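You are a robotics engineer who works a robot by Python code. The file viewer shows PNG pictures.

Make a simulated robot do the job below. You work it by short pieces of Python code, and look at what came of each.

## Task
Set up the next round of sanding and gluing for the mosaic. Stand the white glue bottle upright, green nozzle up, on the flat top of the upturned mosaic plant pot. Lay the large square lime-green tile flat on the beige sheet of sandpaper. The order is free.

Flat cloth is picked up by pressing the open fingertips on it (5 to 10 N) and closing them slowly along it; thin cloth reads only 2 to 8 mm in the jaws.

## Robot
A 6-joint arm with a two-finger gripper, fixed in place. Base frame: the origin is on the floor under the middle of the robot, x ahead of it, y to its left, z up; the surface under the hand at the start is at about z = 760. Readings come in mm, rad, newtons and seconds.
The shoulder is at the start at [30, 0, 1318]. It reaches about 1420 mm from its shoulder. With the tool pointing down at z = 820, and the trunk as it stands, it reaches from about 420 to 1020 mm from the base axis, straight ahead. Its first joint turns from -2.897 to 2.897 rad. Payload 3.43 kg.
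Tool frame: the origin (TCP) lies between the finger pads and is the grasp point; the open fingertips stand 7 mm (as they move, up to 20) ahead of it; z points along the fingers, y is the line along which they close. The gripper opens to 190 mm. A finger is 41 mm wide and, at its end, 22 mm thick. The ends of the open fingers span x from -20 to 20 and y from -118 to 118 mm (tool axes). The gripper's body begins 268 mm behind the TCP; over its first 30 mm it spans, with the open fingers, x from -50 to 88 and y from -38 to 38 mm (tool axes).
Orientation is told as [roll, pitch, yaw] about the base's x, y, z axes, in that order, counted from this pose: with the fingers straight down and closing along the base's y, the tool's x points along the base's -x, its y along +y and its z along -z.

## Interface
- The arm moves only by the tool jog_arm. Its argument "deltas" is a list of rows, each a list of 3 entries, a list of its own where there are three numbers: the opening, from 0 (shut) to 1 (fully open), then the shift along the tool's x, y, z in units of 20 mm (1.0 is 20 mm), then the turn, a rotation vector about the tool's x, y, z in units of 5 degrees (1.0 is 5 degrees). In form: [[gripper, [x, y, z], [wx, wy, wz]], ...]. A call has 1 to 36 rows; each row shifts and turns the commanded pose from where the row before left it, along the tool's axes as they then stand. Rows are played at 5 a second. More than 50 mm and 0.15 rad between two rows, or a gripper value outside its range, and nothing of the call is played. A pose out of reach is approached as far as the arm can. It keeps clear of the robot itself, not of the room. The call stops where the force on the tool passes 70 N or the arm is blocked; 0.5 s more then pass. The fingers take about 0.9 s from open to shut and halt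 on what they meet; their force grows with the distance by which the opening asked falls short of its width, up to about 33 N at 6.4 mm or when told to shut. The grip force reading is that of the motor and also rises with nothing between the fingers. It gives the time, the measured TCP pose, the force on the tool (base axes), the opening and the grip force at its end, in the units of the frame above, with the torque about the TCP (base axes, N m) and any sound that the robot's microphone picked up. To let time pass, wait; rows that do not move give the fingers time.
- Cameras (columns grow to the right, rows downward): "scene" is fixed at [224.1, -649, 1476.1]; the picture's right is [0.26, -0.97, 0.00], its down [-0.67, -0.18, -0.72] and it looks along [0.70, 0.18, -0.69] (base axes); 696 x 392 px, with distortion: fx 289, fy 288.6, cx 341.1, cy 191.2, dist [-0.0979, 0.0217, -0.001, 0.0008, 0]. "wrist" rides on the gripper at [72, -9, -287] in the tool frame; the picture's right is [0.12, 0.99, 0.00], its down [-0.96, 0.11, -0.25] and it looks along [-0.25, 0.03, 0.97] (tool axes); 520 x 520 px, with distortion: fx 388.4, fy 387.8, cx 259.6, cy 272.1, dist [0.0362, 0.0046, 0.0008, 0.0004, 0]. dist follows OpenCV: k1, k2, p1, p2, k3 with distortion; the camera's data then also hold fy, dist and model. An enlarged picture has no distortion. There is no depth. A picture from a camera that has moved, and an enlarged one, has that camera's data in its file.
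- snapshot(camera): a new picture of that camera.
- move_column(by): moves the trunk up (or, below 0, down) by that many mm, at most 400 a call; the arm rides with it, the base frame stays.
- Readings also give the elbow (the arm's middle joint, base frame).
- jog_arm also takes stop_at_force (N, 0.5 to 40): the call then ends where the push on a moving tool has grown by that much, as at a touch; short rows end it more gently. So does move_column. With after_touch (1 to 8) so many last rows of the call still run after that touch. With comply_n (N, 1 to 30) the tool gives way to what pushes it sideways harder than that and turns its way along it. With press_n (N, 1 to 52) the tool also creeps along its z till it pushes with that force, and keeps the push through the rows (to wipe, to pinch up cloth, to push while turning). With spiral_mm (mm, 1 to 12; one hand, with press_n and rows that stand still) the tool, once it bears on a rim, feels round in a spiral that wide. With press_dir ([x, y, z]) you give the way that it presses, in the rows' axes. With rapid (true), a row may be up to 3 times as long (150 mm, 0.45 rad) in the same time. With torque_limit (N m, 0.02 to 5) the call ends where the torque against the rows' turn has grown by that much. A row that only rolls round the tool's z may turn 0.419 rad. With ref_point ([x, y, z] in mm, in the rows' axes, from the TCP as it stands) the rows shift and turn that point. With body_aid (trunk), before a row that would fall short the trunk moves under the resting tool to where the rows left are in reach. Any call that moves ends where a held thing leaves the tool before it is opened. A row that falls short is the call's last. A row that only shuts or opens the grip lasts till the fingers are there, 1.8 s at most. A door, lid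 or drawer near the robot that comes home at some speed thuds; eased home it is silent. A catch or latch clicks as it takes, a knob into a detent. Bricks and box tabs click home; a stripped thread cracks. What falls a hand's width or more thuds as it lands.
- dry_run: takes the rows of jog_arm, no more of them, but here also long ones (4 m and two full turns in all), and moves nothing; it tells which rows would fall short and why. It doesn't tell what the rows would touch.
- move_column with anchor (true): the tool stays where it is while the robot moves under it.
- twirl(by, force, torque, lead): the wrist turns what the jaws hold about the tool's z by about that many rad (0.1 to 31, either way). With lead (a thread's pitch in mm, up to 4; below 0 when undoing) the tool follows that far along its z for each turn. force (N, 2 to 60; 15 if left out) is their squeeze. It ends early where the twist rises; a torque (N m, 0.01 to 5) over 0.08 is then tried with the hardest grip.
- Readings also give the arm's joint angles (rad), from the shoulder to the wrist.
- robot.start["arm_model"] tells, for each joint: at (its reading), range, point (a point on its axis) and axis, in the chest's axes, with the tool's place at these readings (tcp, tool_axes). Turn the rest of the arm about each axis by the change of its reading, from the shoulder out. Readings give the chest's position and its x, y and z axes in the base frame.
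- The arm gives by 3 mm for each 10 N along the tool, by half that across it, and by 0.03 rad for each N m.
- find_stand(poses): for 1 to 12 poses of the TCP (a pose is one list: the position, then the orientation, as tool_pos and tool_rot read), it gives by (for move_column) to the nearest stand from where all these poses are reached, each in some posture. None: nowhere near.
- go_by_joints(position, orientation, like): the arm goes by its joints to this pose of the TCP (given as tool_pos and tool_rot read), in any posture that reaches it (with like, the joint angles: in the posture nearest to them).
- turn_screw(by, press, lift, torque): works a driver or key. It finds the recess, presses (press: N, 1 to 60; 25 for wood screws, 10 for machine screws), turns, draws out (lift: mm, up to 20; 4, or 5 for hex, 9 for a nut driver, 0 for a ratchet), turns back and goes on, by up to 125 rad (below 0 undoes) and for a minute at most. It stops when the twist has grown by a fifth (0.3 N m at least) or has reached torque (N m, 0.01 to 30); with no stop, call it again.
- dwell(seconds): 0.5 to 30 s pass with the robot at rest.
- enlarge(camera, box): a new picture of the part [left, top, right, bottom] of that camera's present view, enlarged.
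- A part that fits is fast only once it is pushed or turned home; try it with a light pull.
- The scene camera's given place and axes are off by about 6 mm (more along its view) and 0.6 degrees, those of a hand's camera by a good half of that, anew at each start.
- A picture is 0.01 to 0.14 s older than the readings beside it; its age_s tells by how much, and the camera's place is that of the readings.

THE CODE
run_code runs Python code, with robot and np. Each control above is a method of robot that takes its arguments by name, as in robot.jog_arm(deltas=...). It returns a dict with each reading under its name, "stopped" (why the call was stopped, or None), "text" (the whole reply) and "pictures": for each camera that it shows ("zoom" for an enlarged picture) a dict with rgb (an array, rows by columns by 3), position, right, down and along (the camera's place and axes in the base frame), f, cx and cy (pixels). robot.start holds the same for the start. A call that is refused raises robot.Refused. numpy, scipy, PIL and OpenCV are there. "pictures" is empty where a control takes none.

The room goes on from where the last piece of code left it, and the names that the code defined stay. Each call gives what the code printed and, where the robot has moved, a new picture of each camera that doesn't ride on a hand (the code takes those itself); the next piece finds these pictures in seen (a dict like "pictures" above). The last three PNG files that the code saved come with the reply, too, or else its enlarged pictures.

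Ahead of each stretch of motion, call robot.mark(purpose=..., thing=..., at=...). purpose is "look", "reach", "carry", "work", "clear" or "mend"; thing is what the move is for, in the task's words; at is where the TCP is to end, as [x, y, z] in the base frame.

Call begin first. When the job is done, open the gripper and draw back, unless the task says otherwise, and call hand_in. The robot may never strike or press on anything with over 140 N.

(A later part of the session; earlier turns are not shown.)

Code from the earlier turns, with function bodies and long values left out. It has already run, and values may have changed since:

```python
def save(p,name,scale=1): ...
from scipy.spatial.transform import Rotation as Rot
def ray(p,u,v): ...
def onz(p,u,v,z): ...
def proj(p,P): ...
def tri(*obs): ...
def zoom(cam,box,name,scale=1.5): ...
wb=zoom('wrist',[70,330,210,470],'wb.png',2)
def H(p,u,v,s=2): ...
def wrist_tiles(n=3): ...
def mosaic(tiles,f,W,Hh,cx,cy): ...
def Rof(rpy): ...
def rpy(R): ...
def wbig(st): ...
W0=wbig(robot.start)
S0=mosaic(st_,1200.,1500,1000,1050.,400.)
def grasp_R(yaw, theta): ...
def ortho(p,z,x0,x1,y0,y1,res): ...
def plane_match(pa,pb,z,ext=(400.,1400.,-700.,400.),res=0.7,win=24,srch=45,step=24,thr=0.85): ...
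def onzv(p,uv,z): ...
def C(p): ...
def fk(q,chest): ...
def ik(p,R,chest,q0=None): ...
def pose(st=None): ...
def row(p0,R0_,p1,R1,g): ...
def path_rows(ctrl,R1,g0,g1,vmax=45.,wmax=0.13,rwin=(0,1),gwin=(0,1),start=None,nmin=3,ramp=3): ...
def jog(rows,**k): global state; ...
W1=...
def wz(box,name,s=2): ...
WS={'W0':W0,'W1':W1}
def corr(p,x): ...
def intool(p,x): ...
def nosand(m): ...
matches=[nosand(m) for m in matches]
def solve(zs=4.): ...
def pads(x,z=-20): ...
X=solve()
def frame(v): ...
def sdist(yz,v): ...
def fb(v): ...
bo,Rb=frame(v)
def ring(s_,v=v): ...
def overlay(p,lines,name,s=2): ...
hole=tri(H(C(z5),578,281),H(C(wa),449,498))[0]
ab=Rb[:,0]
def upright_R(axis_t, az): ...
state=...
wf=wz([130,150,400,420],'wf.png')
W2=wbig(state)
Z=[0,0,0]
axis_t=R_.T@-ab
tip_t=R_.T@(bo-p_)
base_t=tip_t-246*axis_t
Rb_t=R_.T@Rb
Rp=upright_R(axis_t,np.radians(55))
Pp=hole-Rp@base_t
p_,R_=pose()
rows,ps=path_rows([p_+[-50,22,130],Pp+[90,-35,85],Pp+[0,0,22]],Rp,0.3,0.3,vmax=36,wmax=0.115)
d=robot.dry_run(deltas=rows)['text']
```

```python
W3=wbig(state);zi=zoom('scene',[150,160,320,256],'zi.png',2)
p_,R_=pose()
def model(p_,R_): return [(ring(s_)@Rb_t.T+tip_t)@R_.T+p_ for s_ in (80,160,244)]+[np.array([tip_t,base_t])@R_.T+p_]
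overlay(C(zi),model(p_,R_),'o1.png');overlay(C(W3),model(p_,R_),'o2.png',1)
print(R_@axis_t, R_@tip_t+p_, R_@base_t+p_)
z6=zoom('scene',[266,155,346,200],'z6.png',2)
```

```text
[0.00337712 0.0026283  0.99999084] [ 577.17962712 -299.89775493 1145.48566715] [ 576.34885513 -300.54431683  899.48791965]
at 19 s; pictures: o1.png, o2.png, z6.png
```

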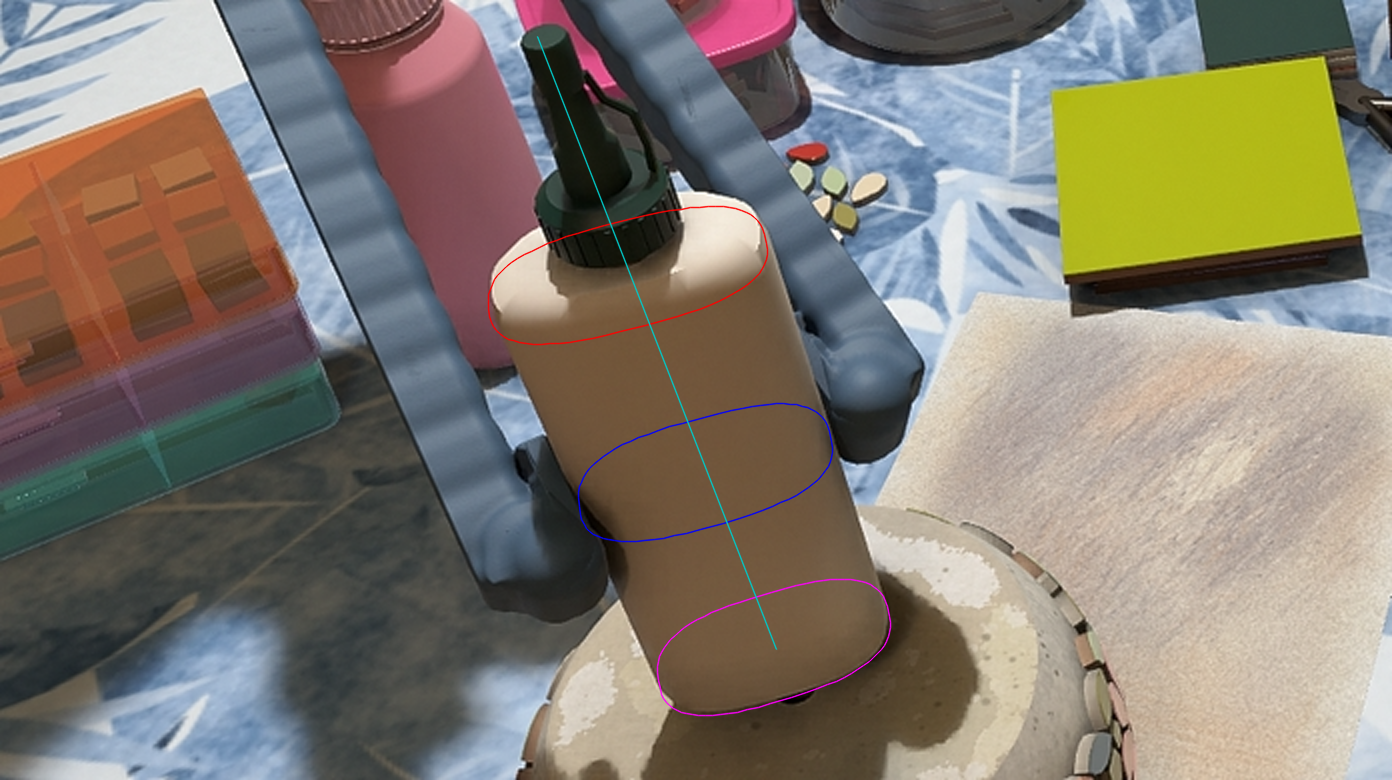

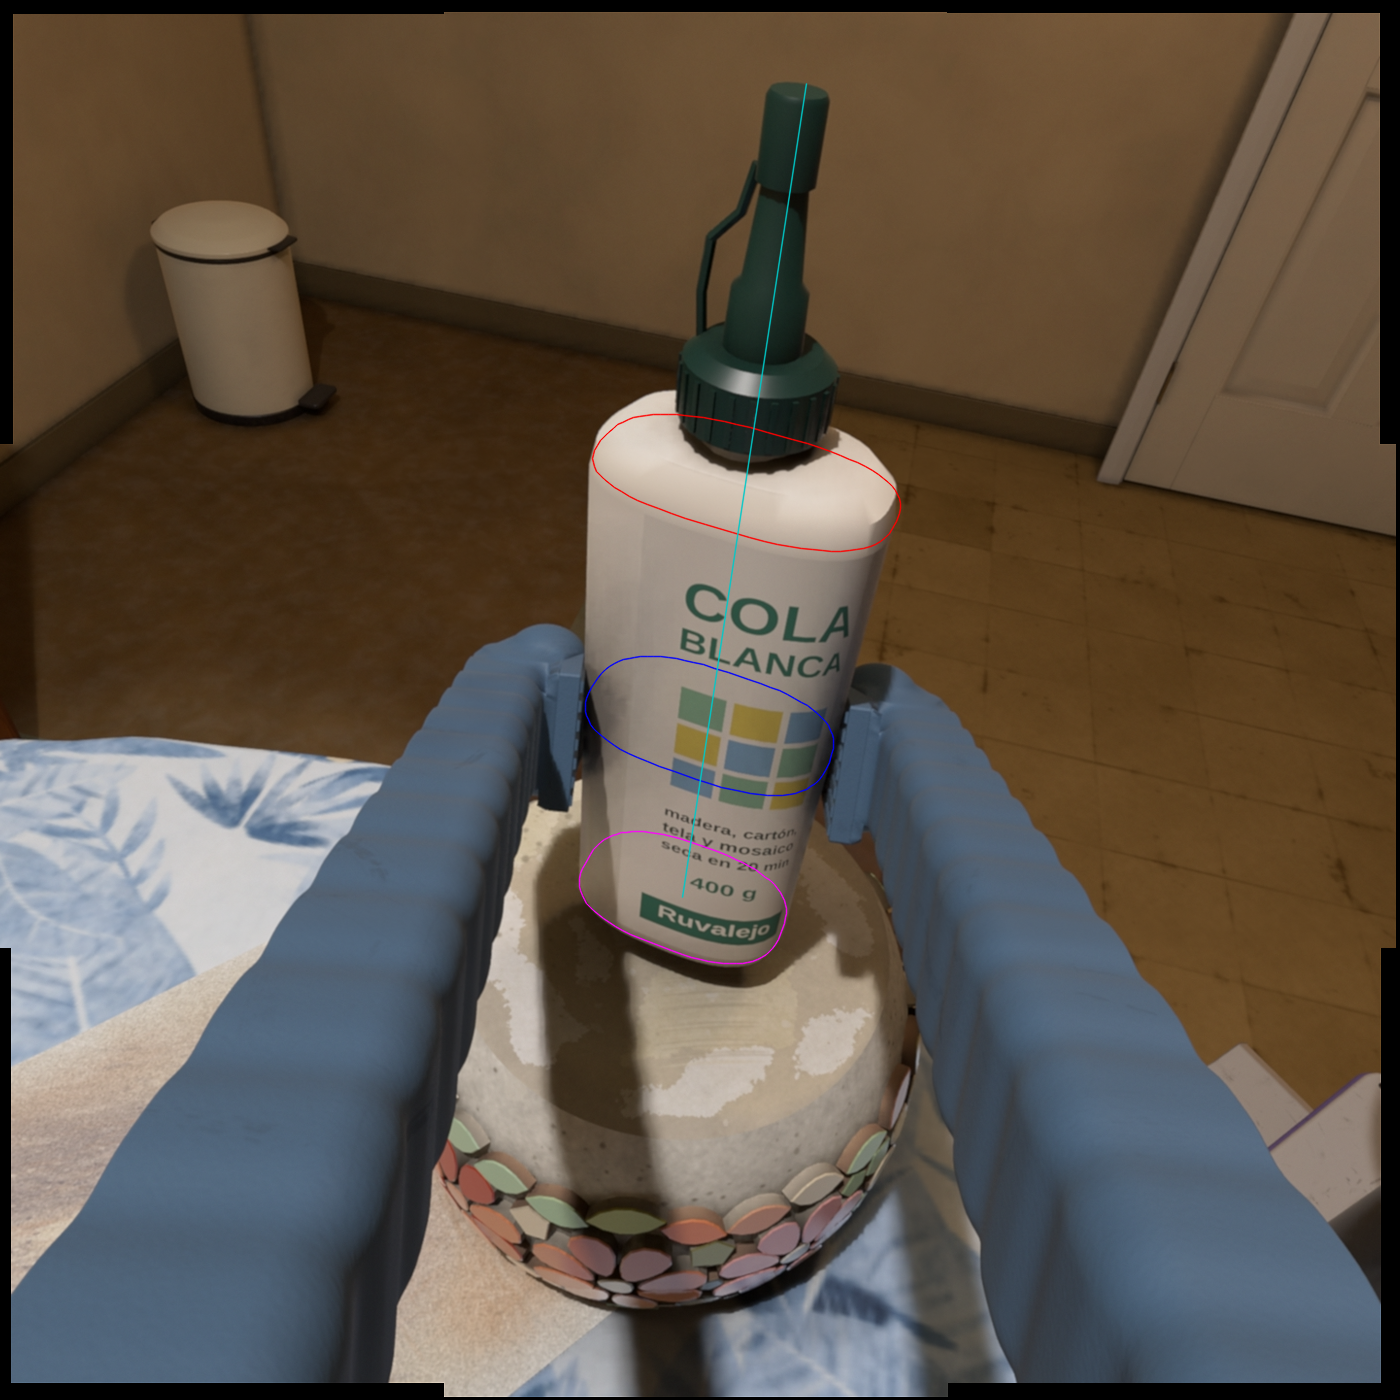

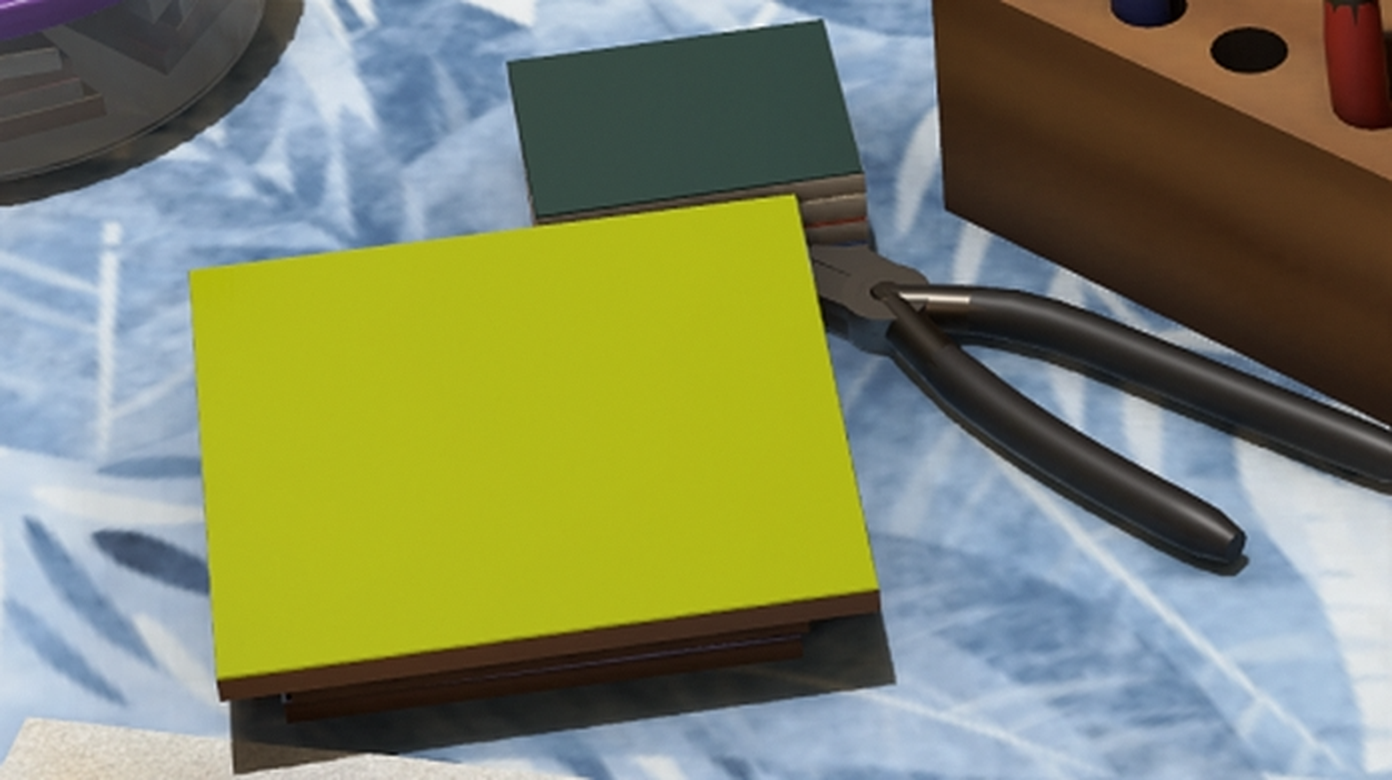

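```python
def down_rows(steps,g):
    p_,R_=pose();return [[g,(R_.T@np.array([0,0,-s_])/20).tolist(),Z] for s_ in steps]
jog(down_rows([5,5,4,3]+[1.5]*8,0.3),stop_at_force=3.5)
zi=zoom('scene',[150,170,320,266],'zi.png',2);wh=wz([130,150,400,420],'wh.png')
p_,R_=pose();print(R_@base_t+p_)
```

```text
t: 20.6
tool_pos: [579.9, -297.1, 965.5]
tool_rot: [0.0, 1.031, 0.953]
ft_force: [-1.2, -0.4, -1.3]
wrist_torque: [-0.01, 0.01, -0.02]
opening: 71.5
grasp_force: 32.8
joint angles: [0.007, 0.958, 0.0, 1.635, -0.798, 1.386, -0.449]
elbow: [520.1, -4.5, 1523.7]
joints allow a turn about the tool's z of: [3.316, -2.443]
trunk travel left (down, up): [-212.0, 228.0]
chest position: [1.7, 0.7, 1233.6]
chest axes: [[1.0, -0.0001, -0.0011], [0.0001, 1.0, 0.0], [0.0011, 0.0, 1.0]]
stopped in row 6: the force on the tool changed by as much as was asked; the commanded pose now lies on the row's line, as far along as the tool got
[ 577.4054211  -300.41370065  881.4704987 ]
at 21 s; pictures: scene, zi.png, wh.png
```

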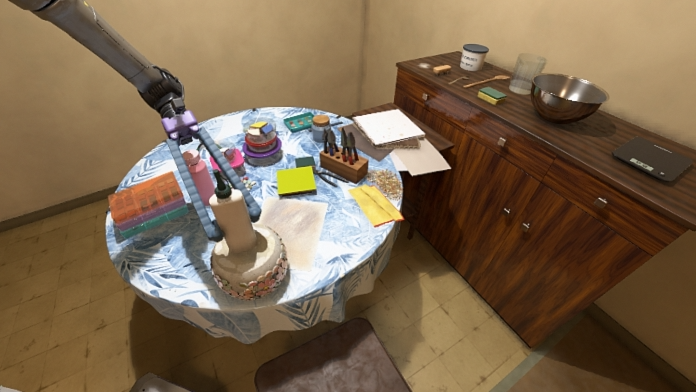

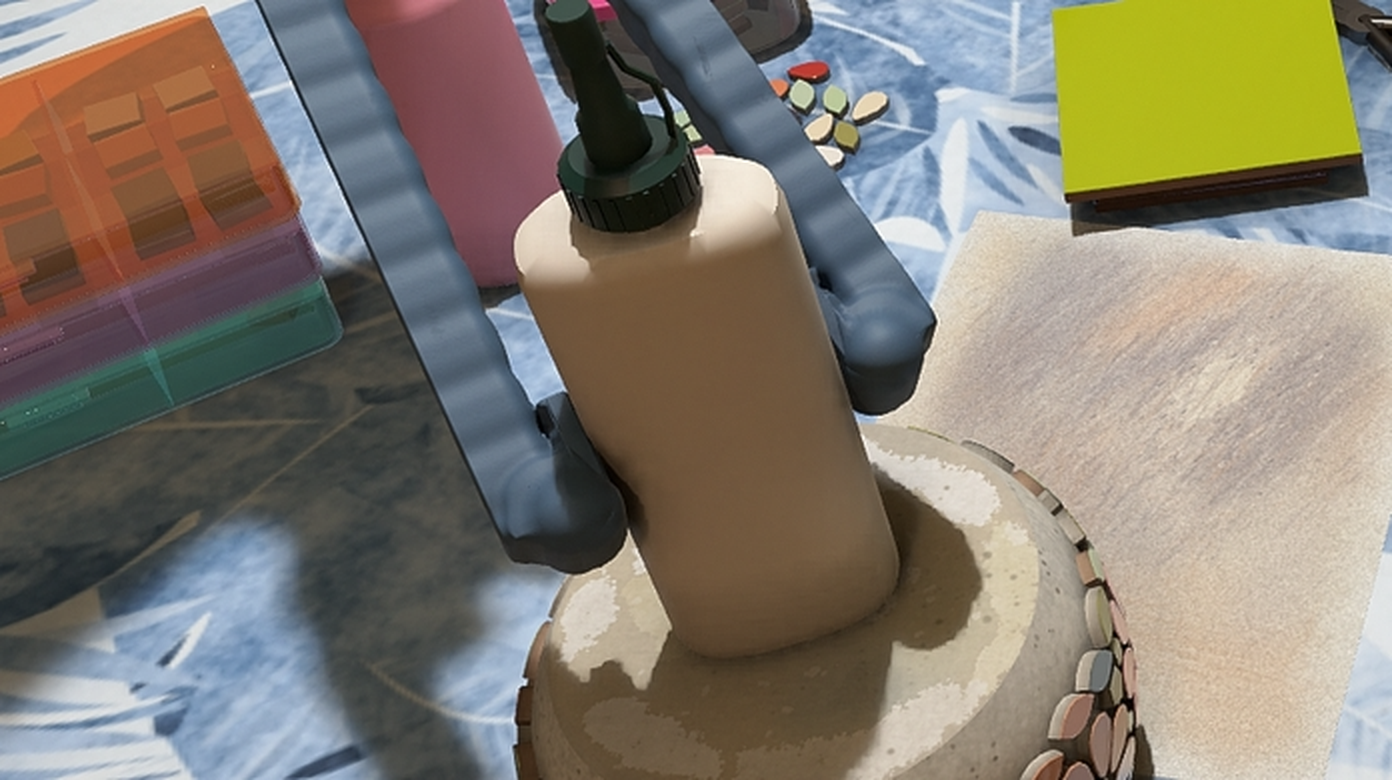

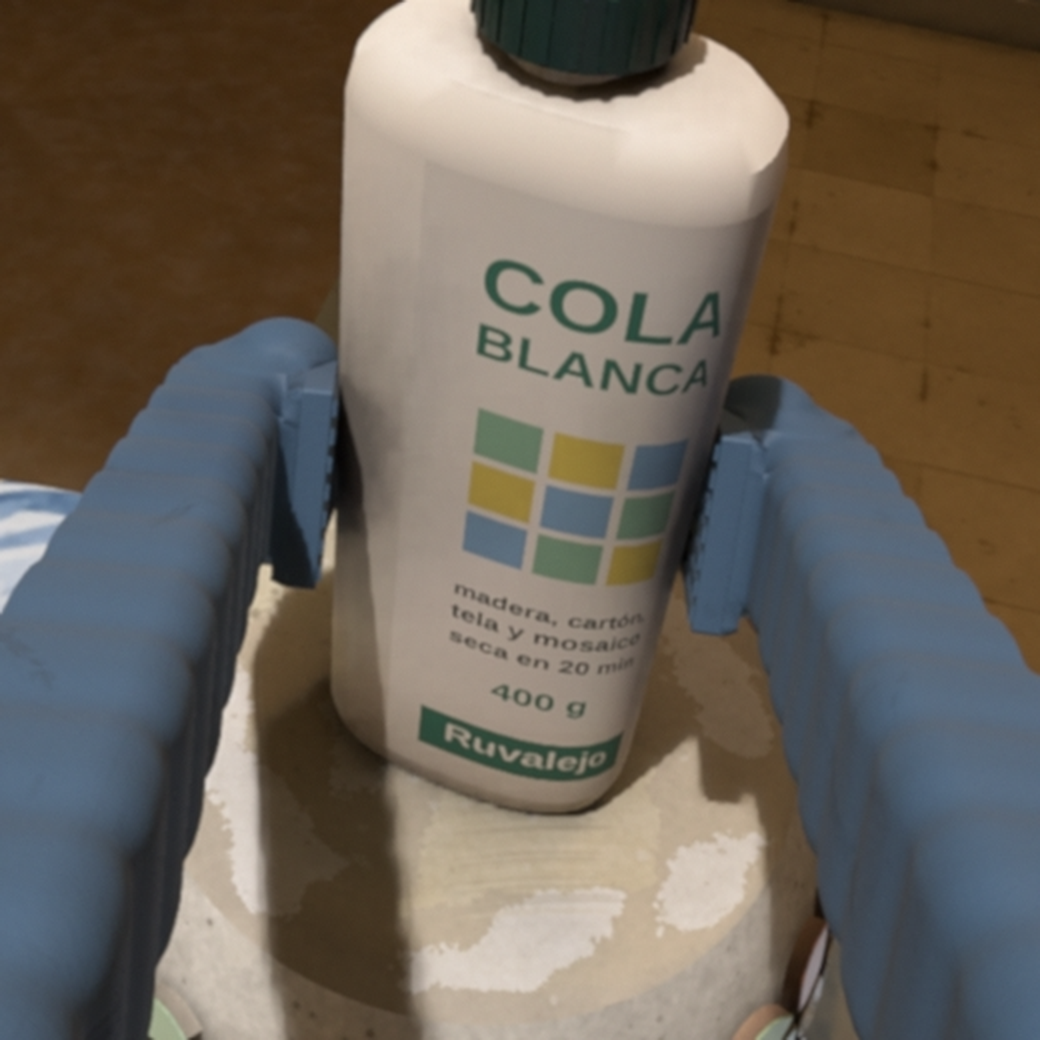

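```python
p_,R_=pose()
robot.mark(purpose='clear',thing='white glue bottle',at=(p_+[46,66,15]).tolist())
r0=down_rows([0.4],0.36)
jog(r0+[[0.39,Z,Z],[0.44,Z,Z],[0.55,Z,Z]])
zi=zoom('scene',[150,165,320,266],'zi.png',2);wh=wz([130,150,400,420],'wh.png')
c3=C(z6);c1=C(W1)
T=np.array([tri(H(c3,219,682),H(C(wb),472,185))[0],tri(H(c3,190,270),(c1,809,954),H(C(wb),694,640))[0],tri(H(c3,797,195),(c1,605,857))[0],tri(H(c3,879,591),(c1,762,730))[0]])
print(T,T.mean(0),[round(np.linalg.norm(T[i]-T[i-1]),1) for i in range(4)])
ex=(T[1]-T[0]+T[2]-T[3]);ey=(T[0]-T[3]+T[1]-T[2]);print(np.degrees(np.arctan2(ex[1],ex[0])),np.degrees(np.arctan2(ey[1],ey[0])))
Tc=T.mean(0);tyaw=np.arctan2(ex[1],ex[0]);Rt=Rot.from_euler('z',tyaw).as_matrix()
for t in (5,6,7,8): print(t,proj(c3,[T[0]-[0,0,t],T[3]-[0,0,t]])*2+0.5)
print('pliers in tile frame',[((onz(*H(c3,u,v_),765)-Tc)@Rt).round() for u,v_ in ((890,335),(940,395),(1000,440),(1100,505),(1200,557))])
```

```text
t: 22.3
tool_pos: [579.5, -296.8, 965.2]
tool_rot: [0.011, 1.029, 0.964]
ft_force: [0.5, -0.7, -0.7]
mean force: [-0.04, -0.06, 0.22]
wrist_torque: [0.0, 0.01, -0.01]
opening: 104.4
grasp_force: 0.2
joint angles: [0.009, 0.96, 0.0, 1.634, -0.796, 1.388, -0.456]
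elbow: [520.1, -4.5, 1523.7]
joints allow a turn about the tool's z of: [3.316, -2.443]
trunk travel left (down, up): [-212.0, 228.0]
chest position: [1.7, 0.7, 1233.6]
chest axes: [[1.0, 0.0, -0.0011], [0.0, 1.0, 0.0], [0.0011, 0.0, 1.0]]
[[ 867.5 -250.1  781.6]
 [ 986.3 -189.4  782.9]
 [1046.5 -311.5  783.9]
 [ 927.5 -371.5  783.2]] [ 956.95  -280.625  782.9  ] [np.float64(135.4), np.float64(133.4), np.float64(136.1), np.float64(133.3)]
26.91095474962925 116.27253574013443
5 [[222.39131465 699.61709966]
 [880.29757521 607.64211959]]
6 [[223.11645349 703.1286831 ]
 [880.572546   611.15362759]]
7 [[223.8406114  706.63551631]
 [880.84715131 614.66046823]]
8 [[224.56379038 710.13760891]
 [881.12139186 618.16265082]]
pliers in tile frame [array([ 36., -84., -18.]), array([ 13., -92., -18.]), array([  -5., -102.,  -18.]), array([ -30., -120.,  -18.]), array([ -51., -138.,  -18.])]
at 22 s; pictures: scene, zi.png, wh.png
```

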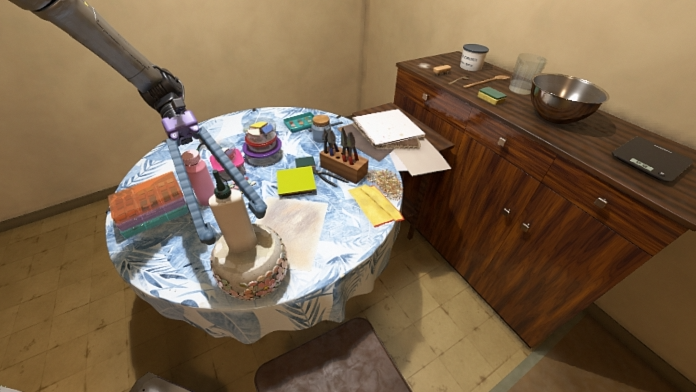

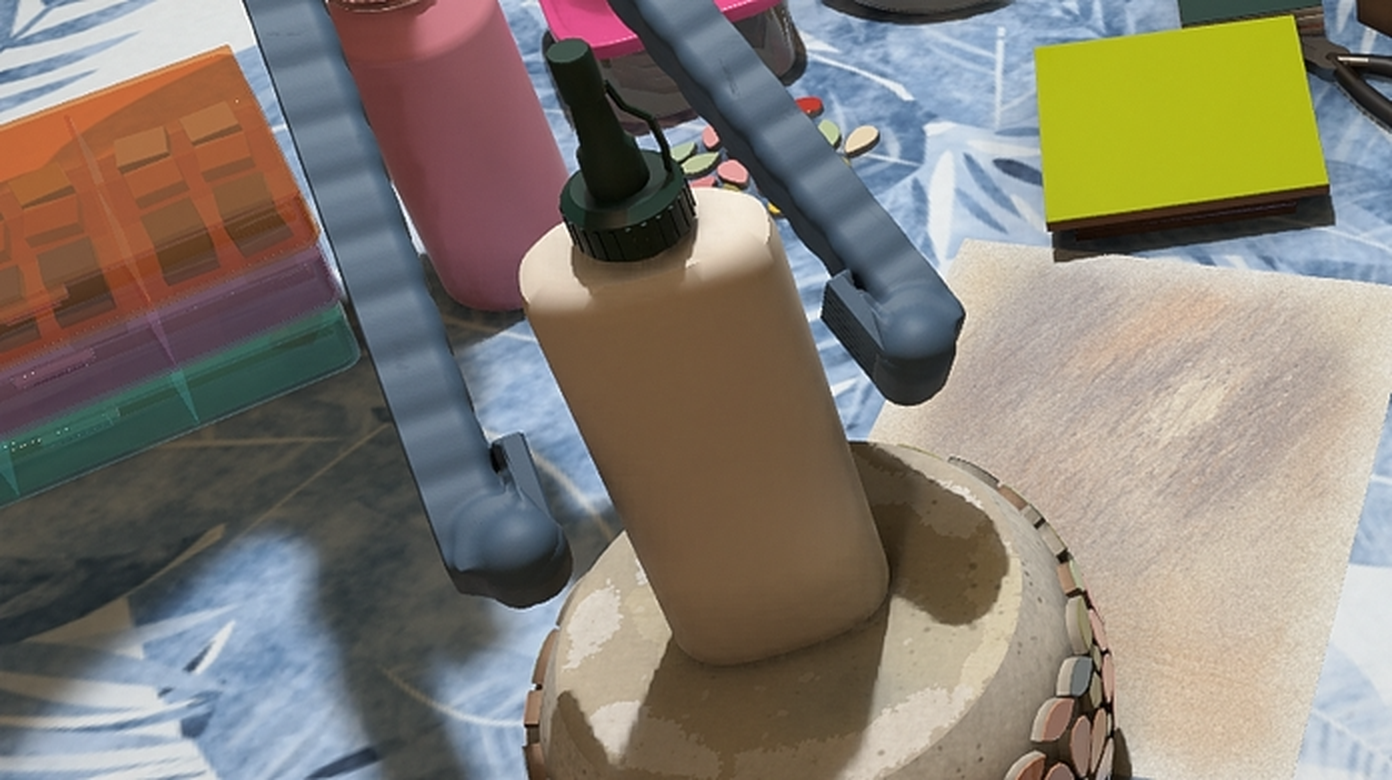

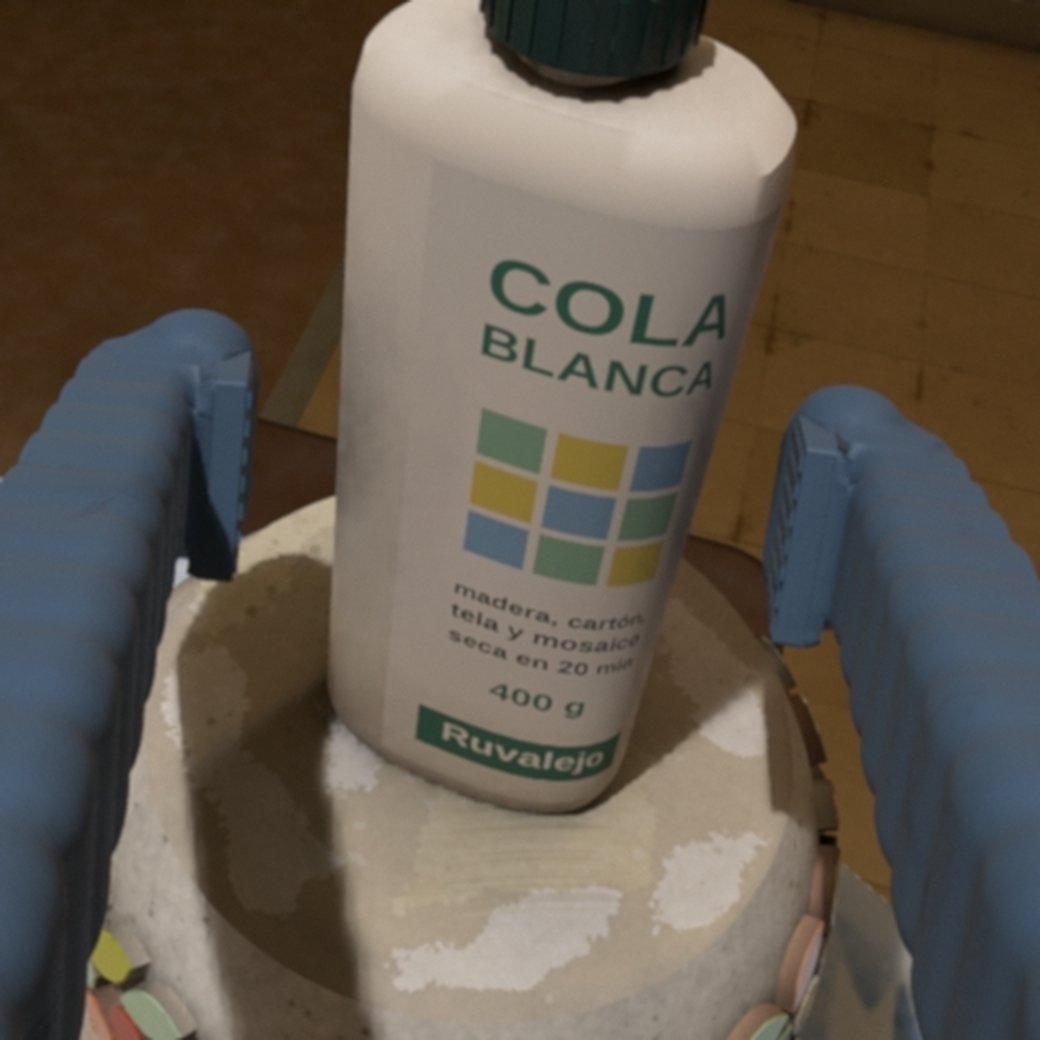

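```python
p_,R_=pose();tyaw=np.radians(26.6);RT=grasp_R(tyaw,0);GT=np.array([Tc[0],Tc[1],785.3])
back=np.array([0.574,0.819,0.25])
rows,ps=path_rows([p_+back*190,GT+[-90,35,220],GT+[0,0,60]],RT,0.55,0.8,rwin=(0.1,0.97),gwin=(0,0.3),vmax=42,wmax=0.13)
def handpts(p,R,g):
    P=[]
    for sgn in (1,-1):
        for t in np.linspace(0,1,15):
            for x in (-20,20):
                for dy in (0,22): P.append([x,sgn*((g*95)*(1-t)+12*t+dy),18-286*t])
    P+=[[x,y,z] for x in (-50,110) for y in (-45,45) for z in (-268,-330,-415)]
    return np.array(P)@R.T+p
def cyl(P,c,r,top): return np.hypot(np.maximum(np.linalg.norm(P[:,:2]-c,axis=1)-r,0),np.maximum(P[:,2]-top,0)).min().round()
cl=[]
for (p,R),r in zip(ps,rows):
    P=handpts(p,R,r[0]);cl.append([cyl(P,hole[:2],36,1128),cyl(P,[797,-3],42,960),cyl(P,[1090,-90],100,930)]);print(p.round(),round(r[0],2),cl[-1])
d=robot.dry_run(deltas=rows)['text'];print(d)
if 'every row is in reach' in d and np.min(cl)>15:
    robot.mark(purpose='reach',thing='large square lime-green tile',at=GT.tolist())
    jog(rows)
    W4=wbig(state);save(W4,'W4.png');zj=zoom('scene',[250,135,370,205],'zj.png',2)
```

```text
[ 587. -286.  968.] 0.57 [np.float64(15.0), np.float64(121.0), np.float64(251.0)]
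[ 605. -267.  975.] 0.61 [np.float64(23.0), np.float64(117.0), np.float64(245.0)]
[ 635. -242.  983.] 0.7 [np.float64(43.0), np.float64(131.0), np.float64(235.0)]
[ 671. -224.  989.] 0.78 [np.float64(68.0), np.float64(133.0), np.float64(234.0)]
[ 710. -215.  991.] 0.8 [np.float64(94.0), np.float64(122.0), np.float64(226.0)]
[ 749. -214.  988.] 0.8 [np.float64(120.0), np.float64(109.0), np.float64(208.0)]
[ 785. -219.  981.] 0.8 [np.float64(146.0), np.float64(99.0), np.float64(192.0)]
[ 818. -227.  970.] 0.8 [np.float64(172.0), np.float64(97.0), np.float64(177.0)]
[ 850. -237.  954.] 0.8 [np.float64(199.0), np.float64(106.0), np.float64(163.0)]
[ 882. -249.  934.] 0.8 [np.float64(226.0), np.float64(120.0), np.float64(141.0)]
[ 910. -261.  908.] 0.8 [np.float64(216.0), np.float64(141.0), np.float64(117.0)]
[ 936. -272.  878.] 0.8 [np.float64(214.0), np.float64(163.0), np.float64(99.0)]
[ 950. -278.  857.] 0.8 [np.float64(219.0), np.float64(175.0), np.float64(89.0)]
[ 957. -281.  845.] 0.8 [np.float64(225.0), np.float64(180.0), np.float64(85.0)]
every row is in reach
at 22 s; pictures: scene
```

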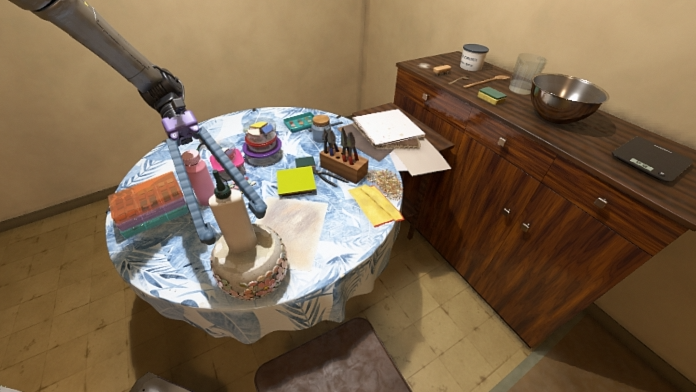

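```python
rows[0][0]=0.6;rows[1][0]=0.68;rows[2][0]=0.76;rows[3][0]=0.8
robot.mark(purpose='reach',thing='large square lime-green tile',at=GT.tolist())
jog(rows)
W4=wbig(state);save(W4,'W4.png');zj=zoom('scene',[250,135,370,205],'zj.png',2)
```

```text
t: 25.6
tool_pos: [957.5, -279.5, 847.1]
tool_rot: [-0.004, 0.002, 0.468]
ft_force: [0.2, 0.3, 0.1]
wrist_torque: [-0.03, -0.01, 0.0]
opening: 152.4
grasp_force: 0.0
joint angles: [0.291, 1.23, 0.0, 0.724, -0.003, 1.187, -0.757]
elbow: [558.7, -162.7, 1383.8]
joints allow a turn about the tool's z of: [3.665, -2.269]
trunk travel left (down, up): [-212.0, 228.0]
chest position: [1.4, 0.8, 1233.6]
chest axes: [[1.0, 0.0, -0.0008], [0.0, 1.0, -0.0001], [0.0008, 0.0001, 1.0]]
at 26 s; pictures: scene, W4.png, zj.png
```

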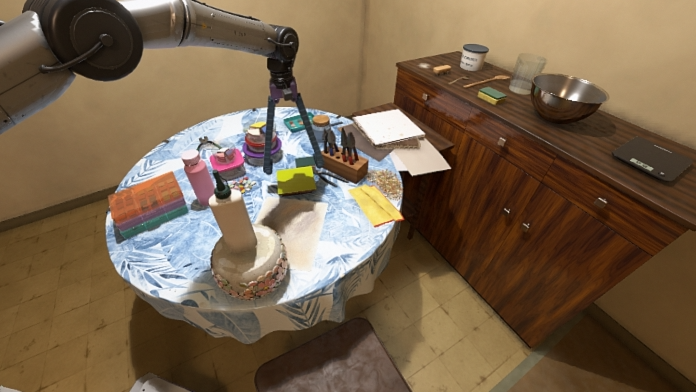

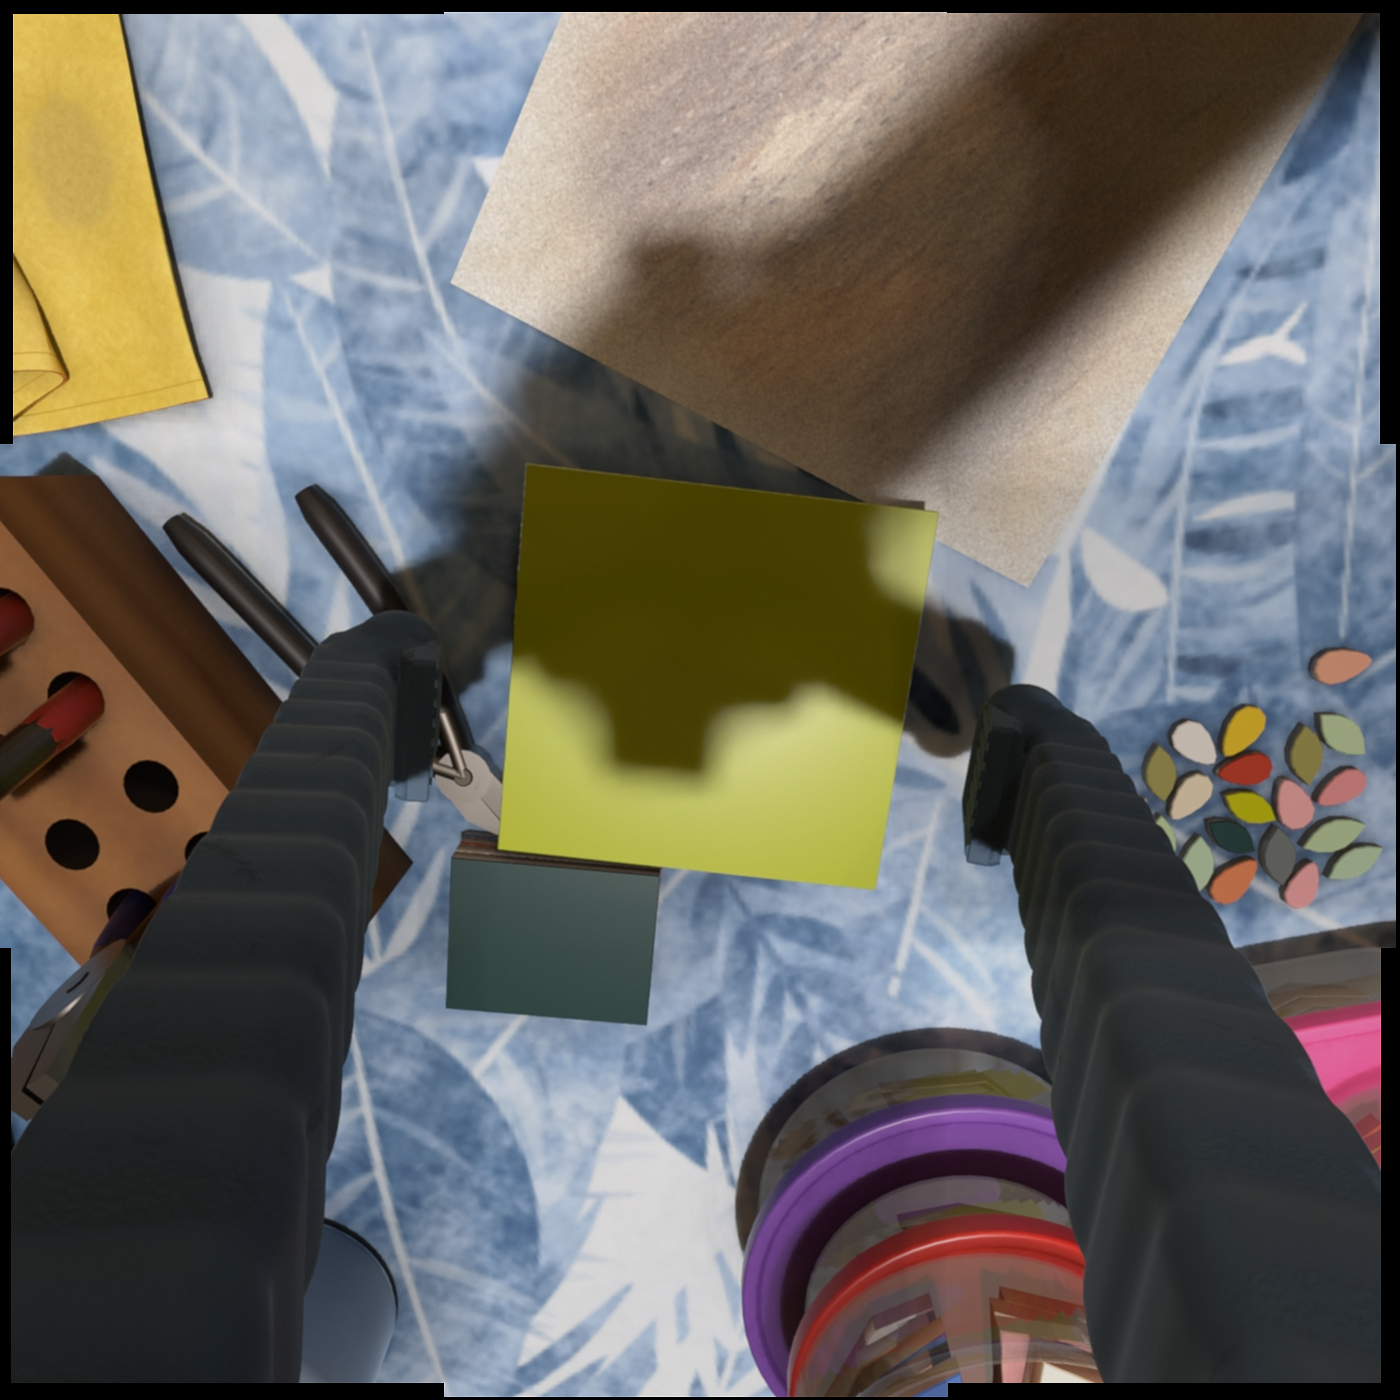

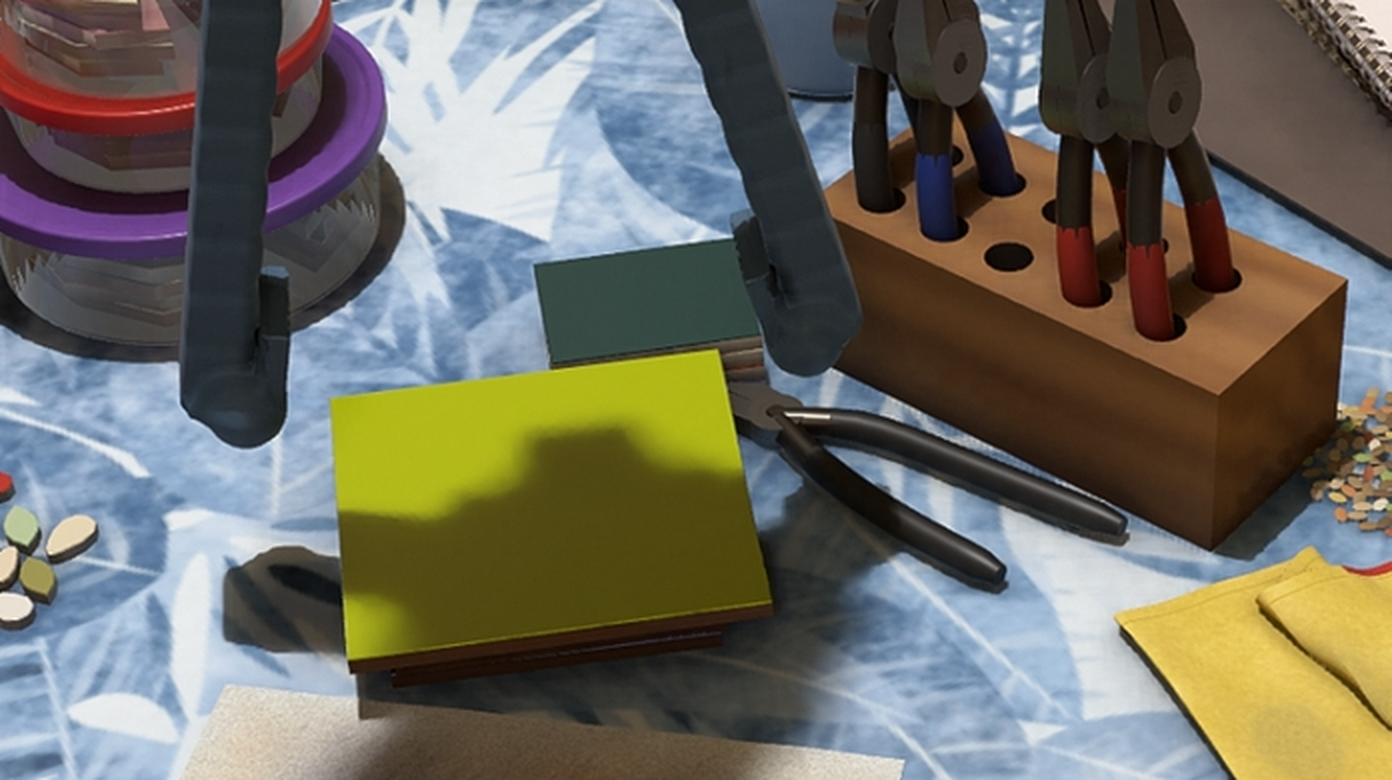

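```python
W4['id']='W4';W3['id']='W3';WS.update(W4=W4,W2=W2,W3=W3)
for A_,B_ in ((S0,W4),(W0,W4),(W1,W4),(S0,W2),(S0,W3)):
    try:
        m=nosand((A_,B_,*plane_match(C(A_),C(B_),X[12],srch=14,step=16,thr=0.8)));print(len(m[2]))
        if len(m[2])>15: matches.append(m)
    except Exception as e: print(e)
X=solve()
c3=C(z6);c1=C(W1);cw=C(W4)
TT=[tri(H(c3,219,682),H(C(wb),472,185),(cw,938,512)),tri(H(c3,190,270),(c1,809,954),H(C(wb),694,640),(cw,876,889)),tri(H(c3,797,195),(c1,605,857),(cw,498,849)),tri(H(c3,879,591),(c1,762,730),(cw,526,463))]
print(TT);T=np.array([t[0] for t in TT]);Tc=T.mean(0)
ex=(T[1]-T[0]+T[2]-T[3]);ey=(T[0]-T[3]+T[1]-T[2]);print(Tc,np.linalg.norm(ex)/2,np.linalg.norm(ey)/2,np.degrees(np.arctan2(ex[1],ex[0])),np.degrees(np.arctan2(ey[1],ey[0])))
def tool_from_cam(cw):
    t=intool(cw,X);Mt=np.array([t['right'],t['down'],t['along']]).T;M=np.array([cw['right'],cw['down'],cw['along']]).T
    R=Rot.from_matrix(M@np.linalg.inv(Mt)).as_matrix();return cw['position']-R@t['position'],R
pt,Rt_=tool_from_cam(cw);print(pt,rpy(Rt_),'tile in tool',((T-pt)@Rt_).round(1),(Tc-pt)@Rt_)
def tips(p,R,op,ahead):
    L=[];t=np.linspace(0,2*np.pi,40)
    for sg in (1,-1):
        for x in (-15,15): L.append(np.c_[np.full(40,x),sg*(op/2+12)+11*np.cos(t),ahead-11+11*np.sin(t)]@R.T+p)
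    return L
zk=zoom('scene',[255,150,335,195],'zk.png',2)
overlay(C(zk),tips(pt,Rt_,152.4,12.3),'o1.png')
print('pliers',tri(H(c3,1238,545),(cw,305,493)),tri(H(c3,883,291),(cw,464,777)))
```

```text
192
183
73
89
87
[  1.91  -3.51   5.93   0.13  -0.73   0.5    0.68  -2.03   0.66   0.14   0.08   0.14 760.81  -0.17  -0.34   0.32  -0.07   0.05  -0.07  -0.34   1.38   0.09
   0.09  -0.07   0.05   1.01  -0.75  -0.81   0.03   0.05   0.02  -0.72  -0.2   -0.02   0.06   0.     0.05   0.29   0.28   0.2   -0.06  -0.03   0.05] 
 sd [1.36 1.42 1.17 0.02 0.02 0.08 0.81 0.65 0.91 0.06 0.05 0.09 0.93 0.61 0.62 0.56 0.06 0.06 0.05 0.51 0.6  0.46 0.06 0.05 0.05 0.63 0.57 0.49 0.07 0.06 0.05
 0.53 0.55 0.47 0.06 0.05 0.06 0.65 0.63 0.65 0.08 0.08 0.08] cost 85.9 [0.23, 0.25, 0.18, 0.14, 0.12, 0.26, 0.25, 0.12]
[(array([ 867.2, -249.6,  784.8]), [0.4, 0.1, 0.4]), (array([ 985.8, -189. ,  785.7]), [0.5, 0.1, 0.3, 0.4]), (array([1047.4, -309.7,  785.5]), [0.5, 0.3, 0.3]), (array([ 928.1, -370.2,  785.1]), [0.4, 0.3, 0.2])]
[ 957.125 -279.625  785.275] 133.47594352541583 135.3070120134208 26.977796343999927 116.91539284314887
[ 957.76536134 -280.13413309  846.77827055] [-0.00082182  0.00298305  0.46693149] tile in tool [[ 66.9  68.1  62.1]
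 [-66.2  68.8  60.8]
 [-66.9 -66.7  61.1]
 [ 66.8 -67.   61.9]] [ 0.15915902  0.79343472 61.50338769]
pliers (array([ 981.1, -431.9,  765.6]), [0.8, 0.8]) (array([1036.6, -333.5,  771.2]), [0.1, 0.1])
at 26 s; pictures: zk.png, o1.png
```

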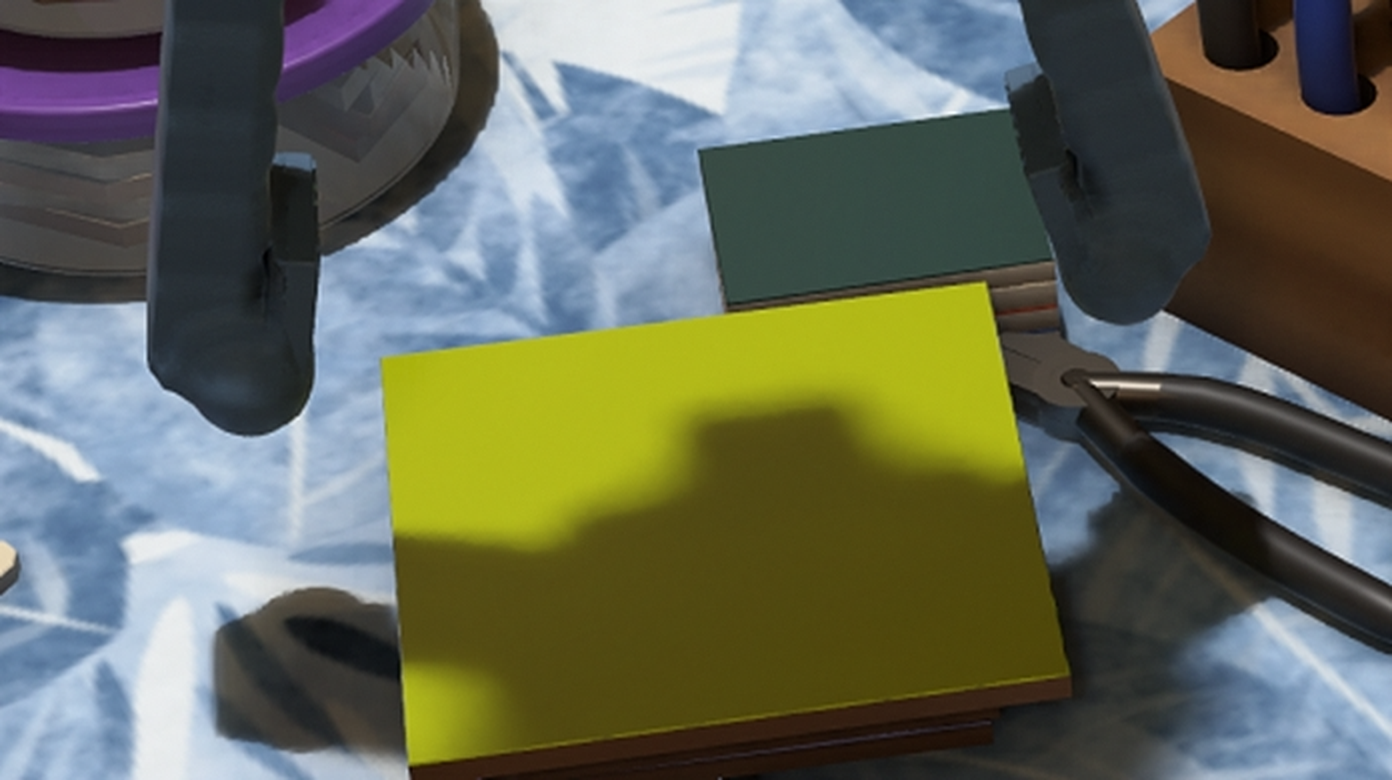

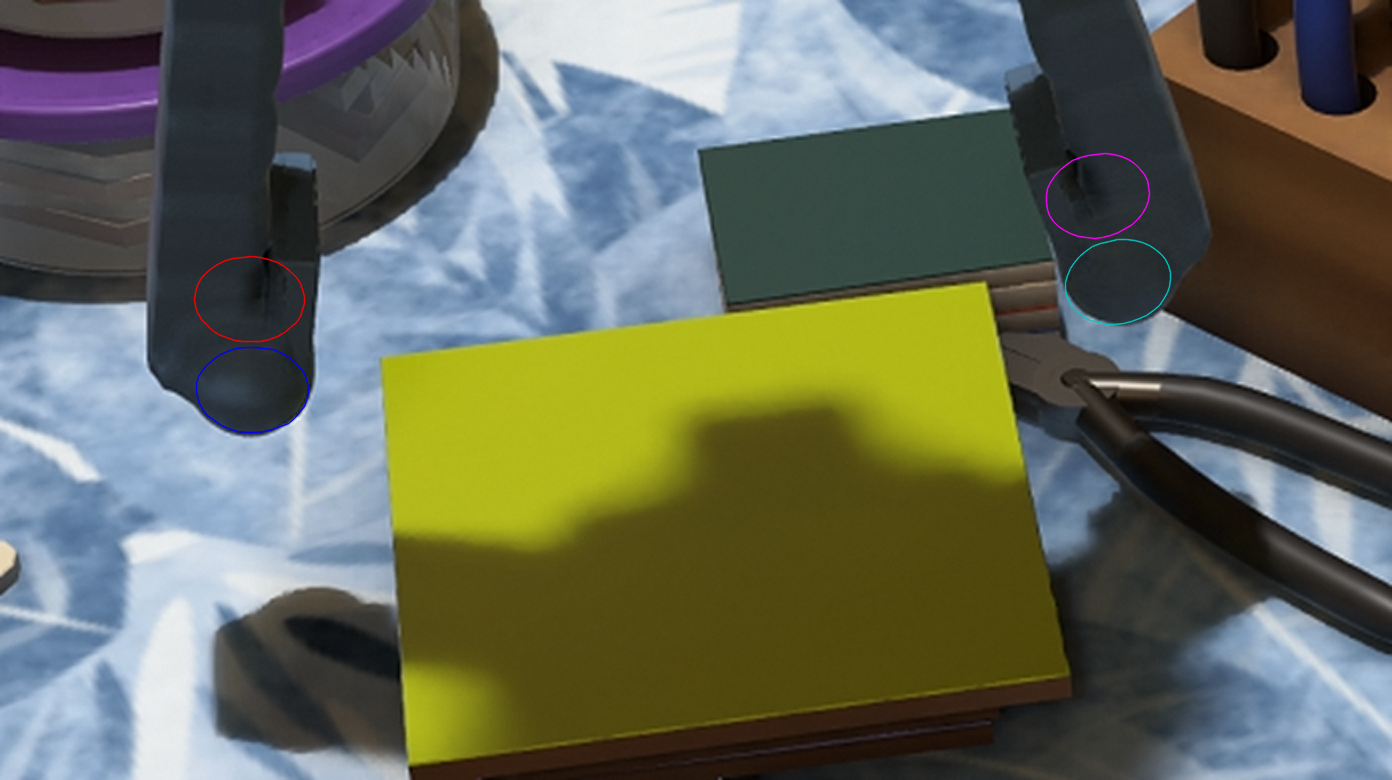

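```python
GT=np.array([Tc[0],Tc[1],788.4]);RT=grasp_R(np.radians(26.95),0)
p_,R_=pose();Rm=Rot.from_matrix([R_,Rt_]).mean().as_matrix()
rows,ps=path_rows([GT],RT,0.8,0.8,vmax=20,start=(pt,Rm))
robot.mark(purpose='reach',thing='large square lime-green tile',at=GT.tolist())
jog(rows)
zk=zoom('scene',[258,158,338,203],'zk.png',2)
if state['stopped'] is None and np.linalg.norm(state['ft_force'])<3 and abs(state['tool_pos'][2]-GT[2])<2.5:
    jog([[0.76,Z,Z],[0.725,Z,Z],[0.66,Z,Z],[0.66,Z,Z]])
zl=zoom('scene',[258,158,338,203],'zl.png',2);W5=wbig(state);save(W5,'W5.png')
```

```text
t: 27.0
tool_pos: [956.9, -279.9, 788.7]
tool_rot: [-0.006, 0.002, 0.468]
ft_force: [-0.5, -0.1, -1.0]
wrist_torque: [-0.02, -0.03, -0.02]
opening: 152.4
grasp_force: 0.1
joint angles: [0.291, 1.285, 0.0, 0.737, -0.003, 1.117, -0.757]
elbow: [565.5, -160.2, 1355.5]
joints allow a turn about the tool's z of: [3.665, -2.094]
trunk travel left (down, up): [-212.0, 228.0]
chest position: [1.9, 0.7, 1233.6]
chest axes: [[1.0, 0.0, -0.0012], [0.0, 1.0, 0.0], [0.0012, 0.0, 1.0]]
t: 28.5
tool_pos: [958.5, -280.3, 796.0]
tool_rot: [-0.028, -0.006, 0.464]
ft_force: [-2.4, 1.2, 13.4]
mean force: [-0.72, 0.37, 4.68]
wrist_torque: [-0.78, -0.26, -0.1]
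opening: 126.8
grasp_force: 4.2
joint angles: [0.286, 1.257, 0.0, 0.785, -0.021, 1.075, -0.742]
elbow: [564.8, -157.1, 1366.4]
joints allow a turn about the tool's z of: [3.665, -2.094]
trunk travel left (down, up): [-212.0, 228.0]
chest position: [0.1, 1.4, 1232.8]
chest axes: [[1.0, 0.0, -0.0002], [0.0, 1.0, -0.0003], [0.0002, 0.0003, 1.0]]
at 29 s; pictures: scene, zk.png, zl.png, W5.png
```

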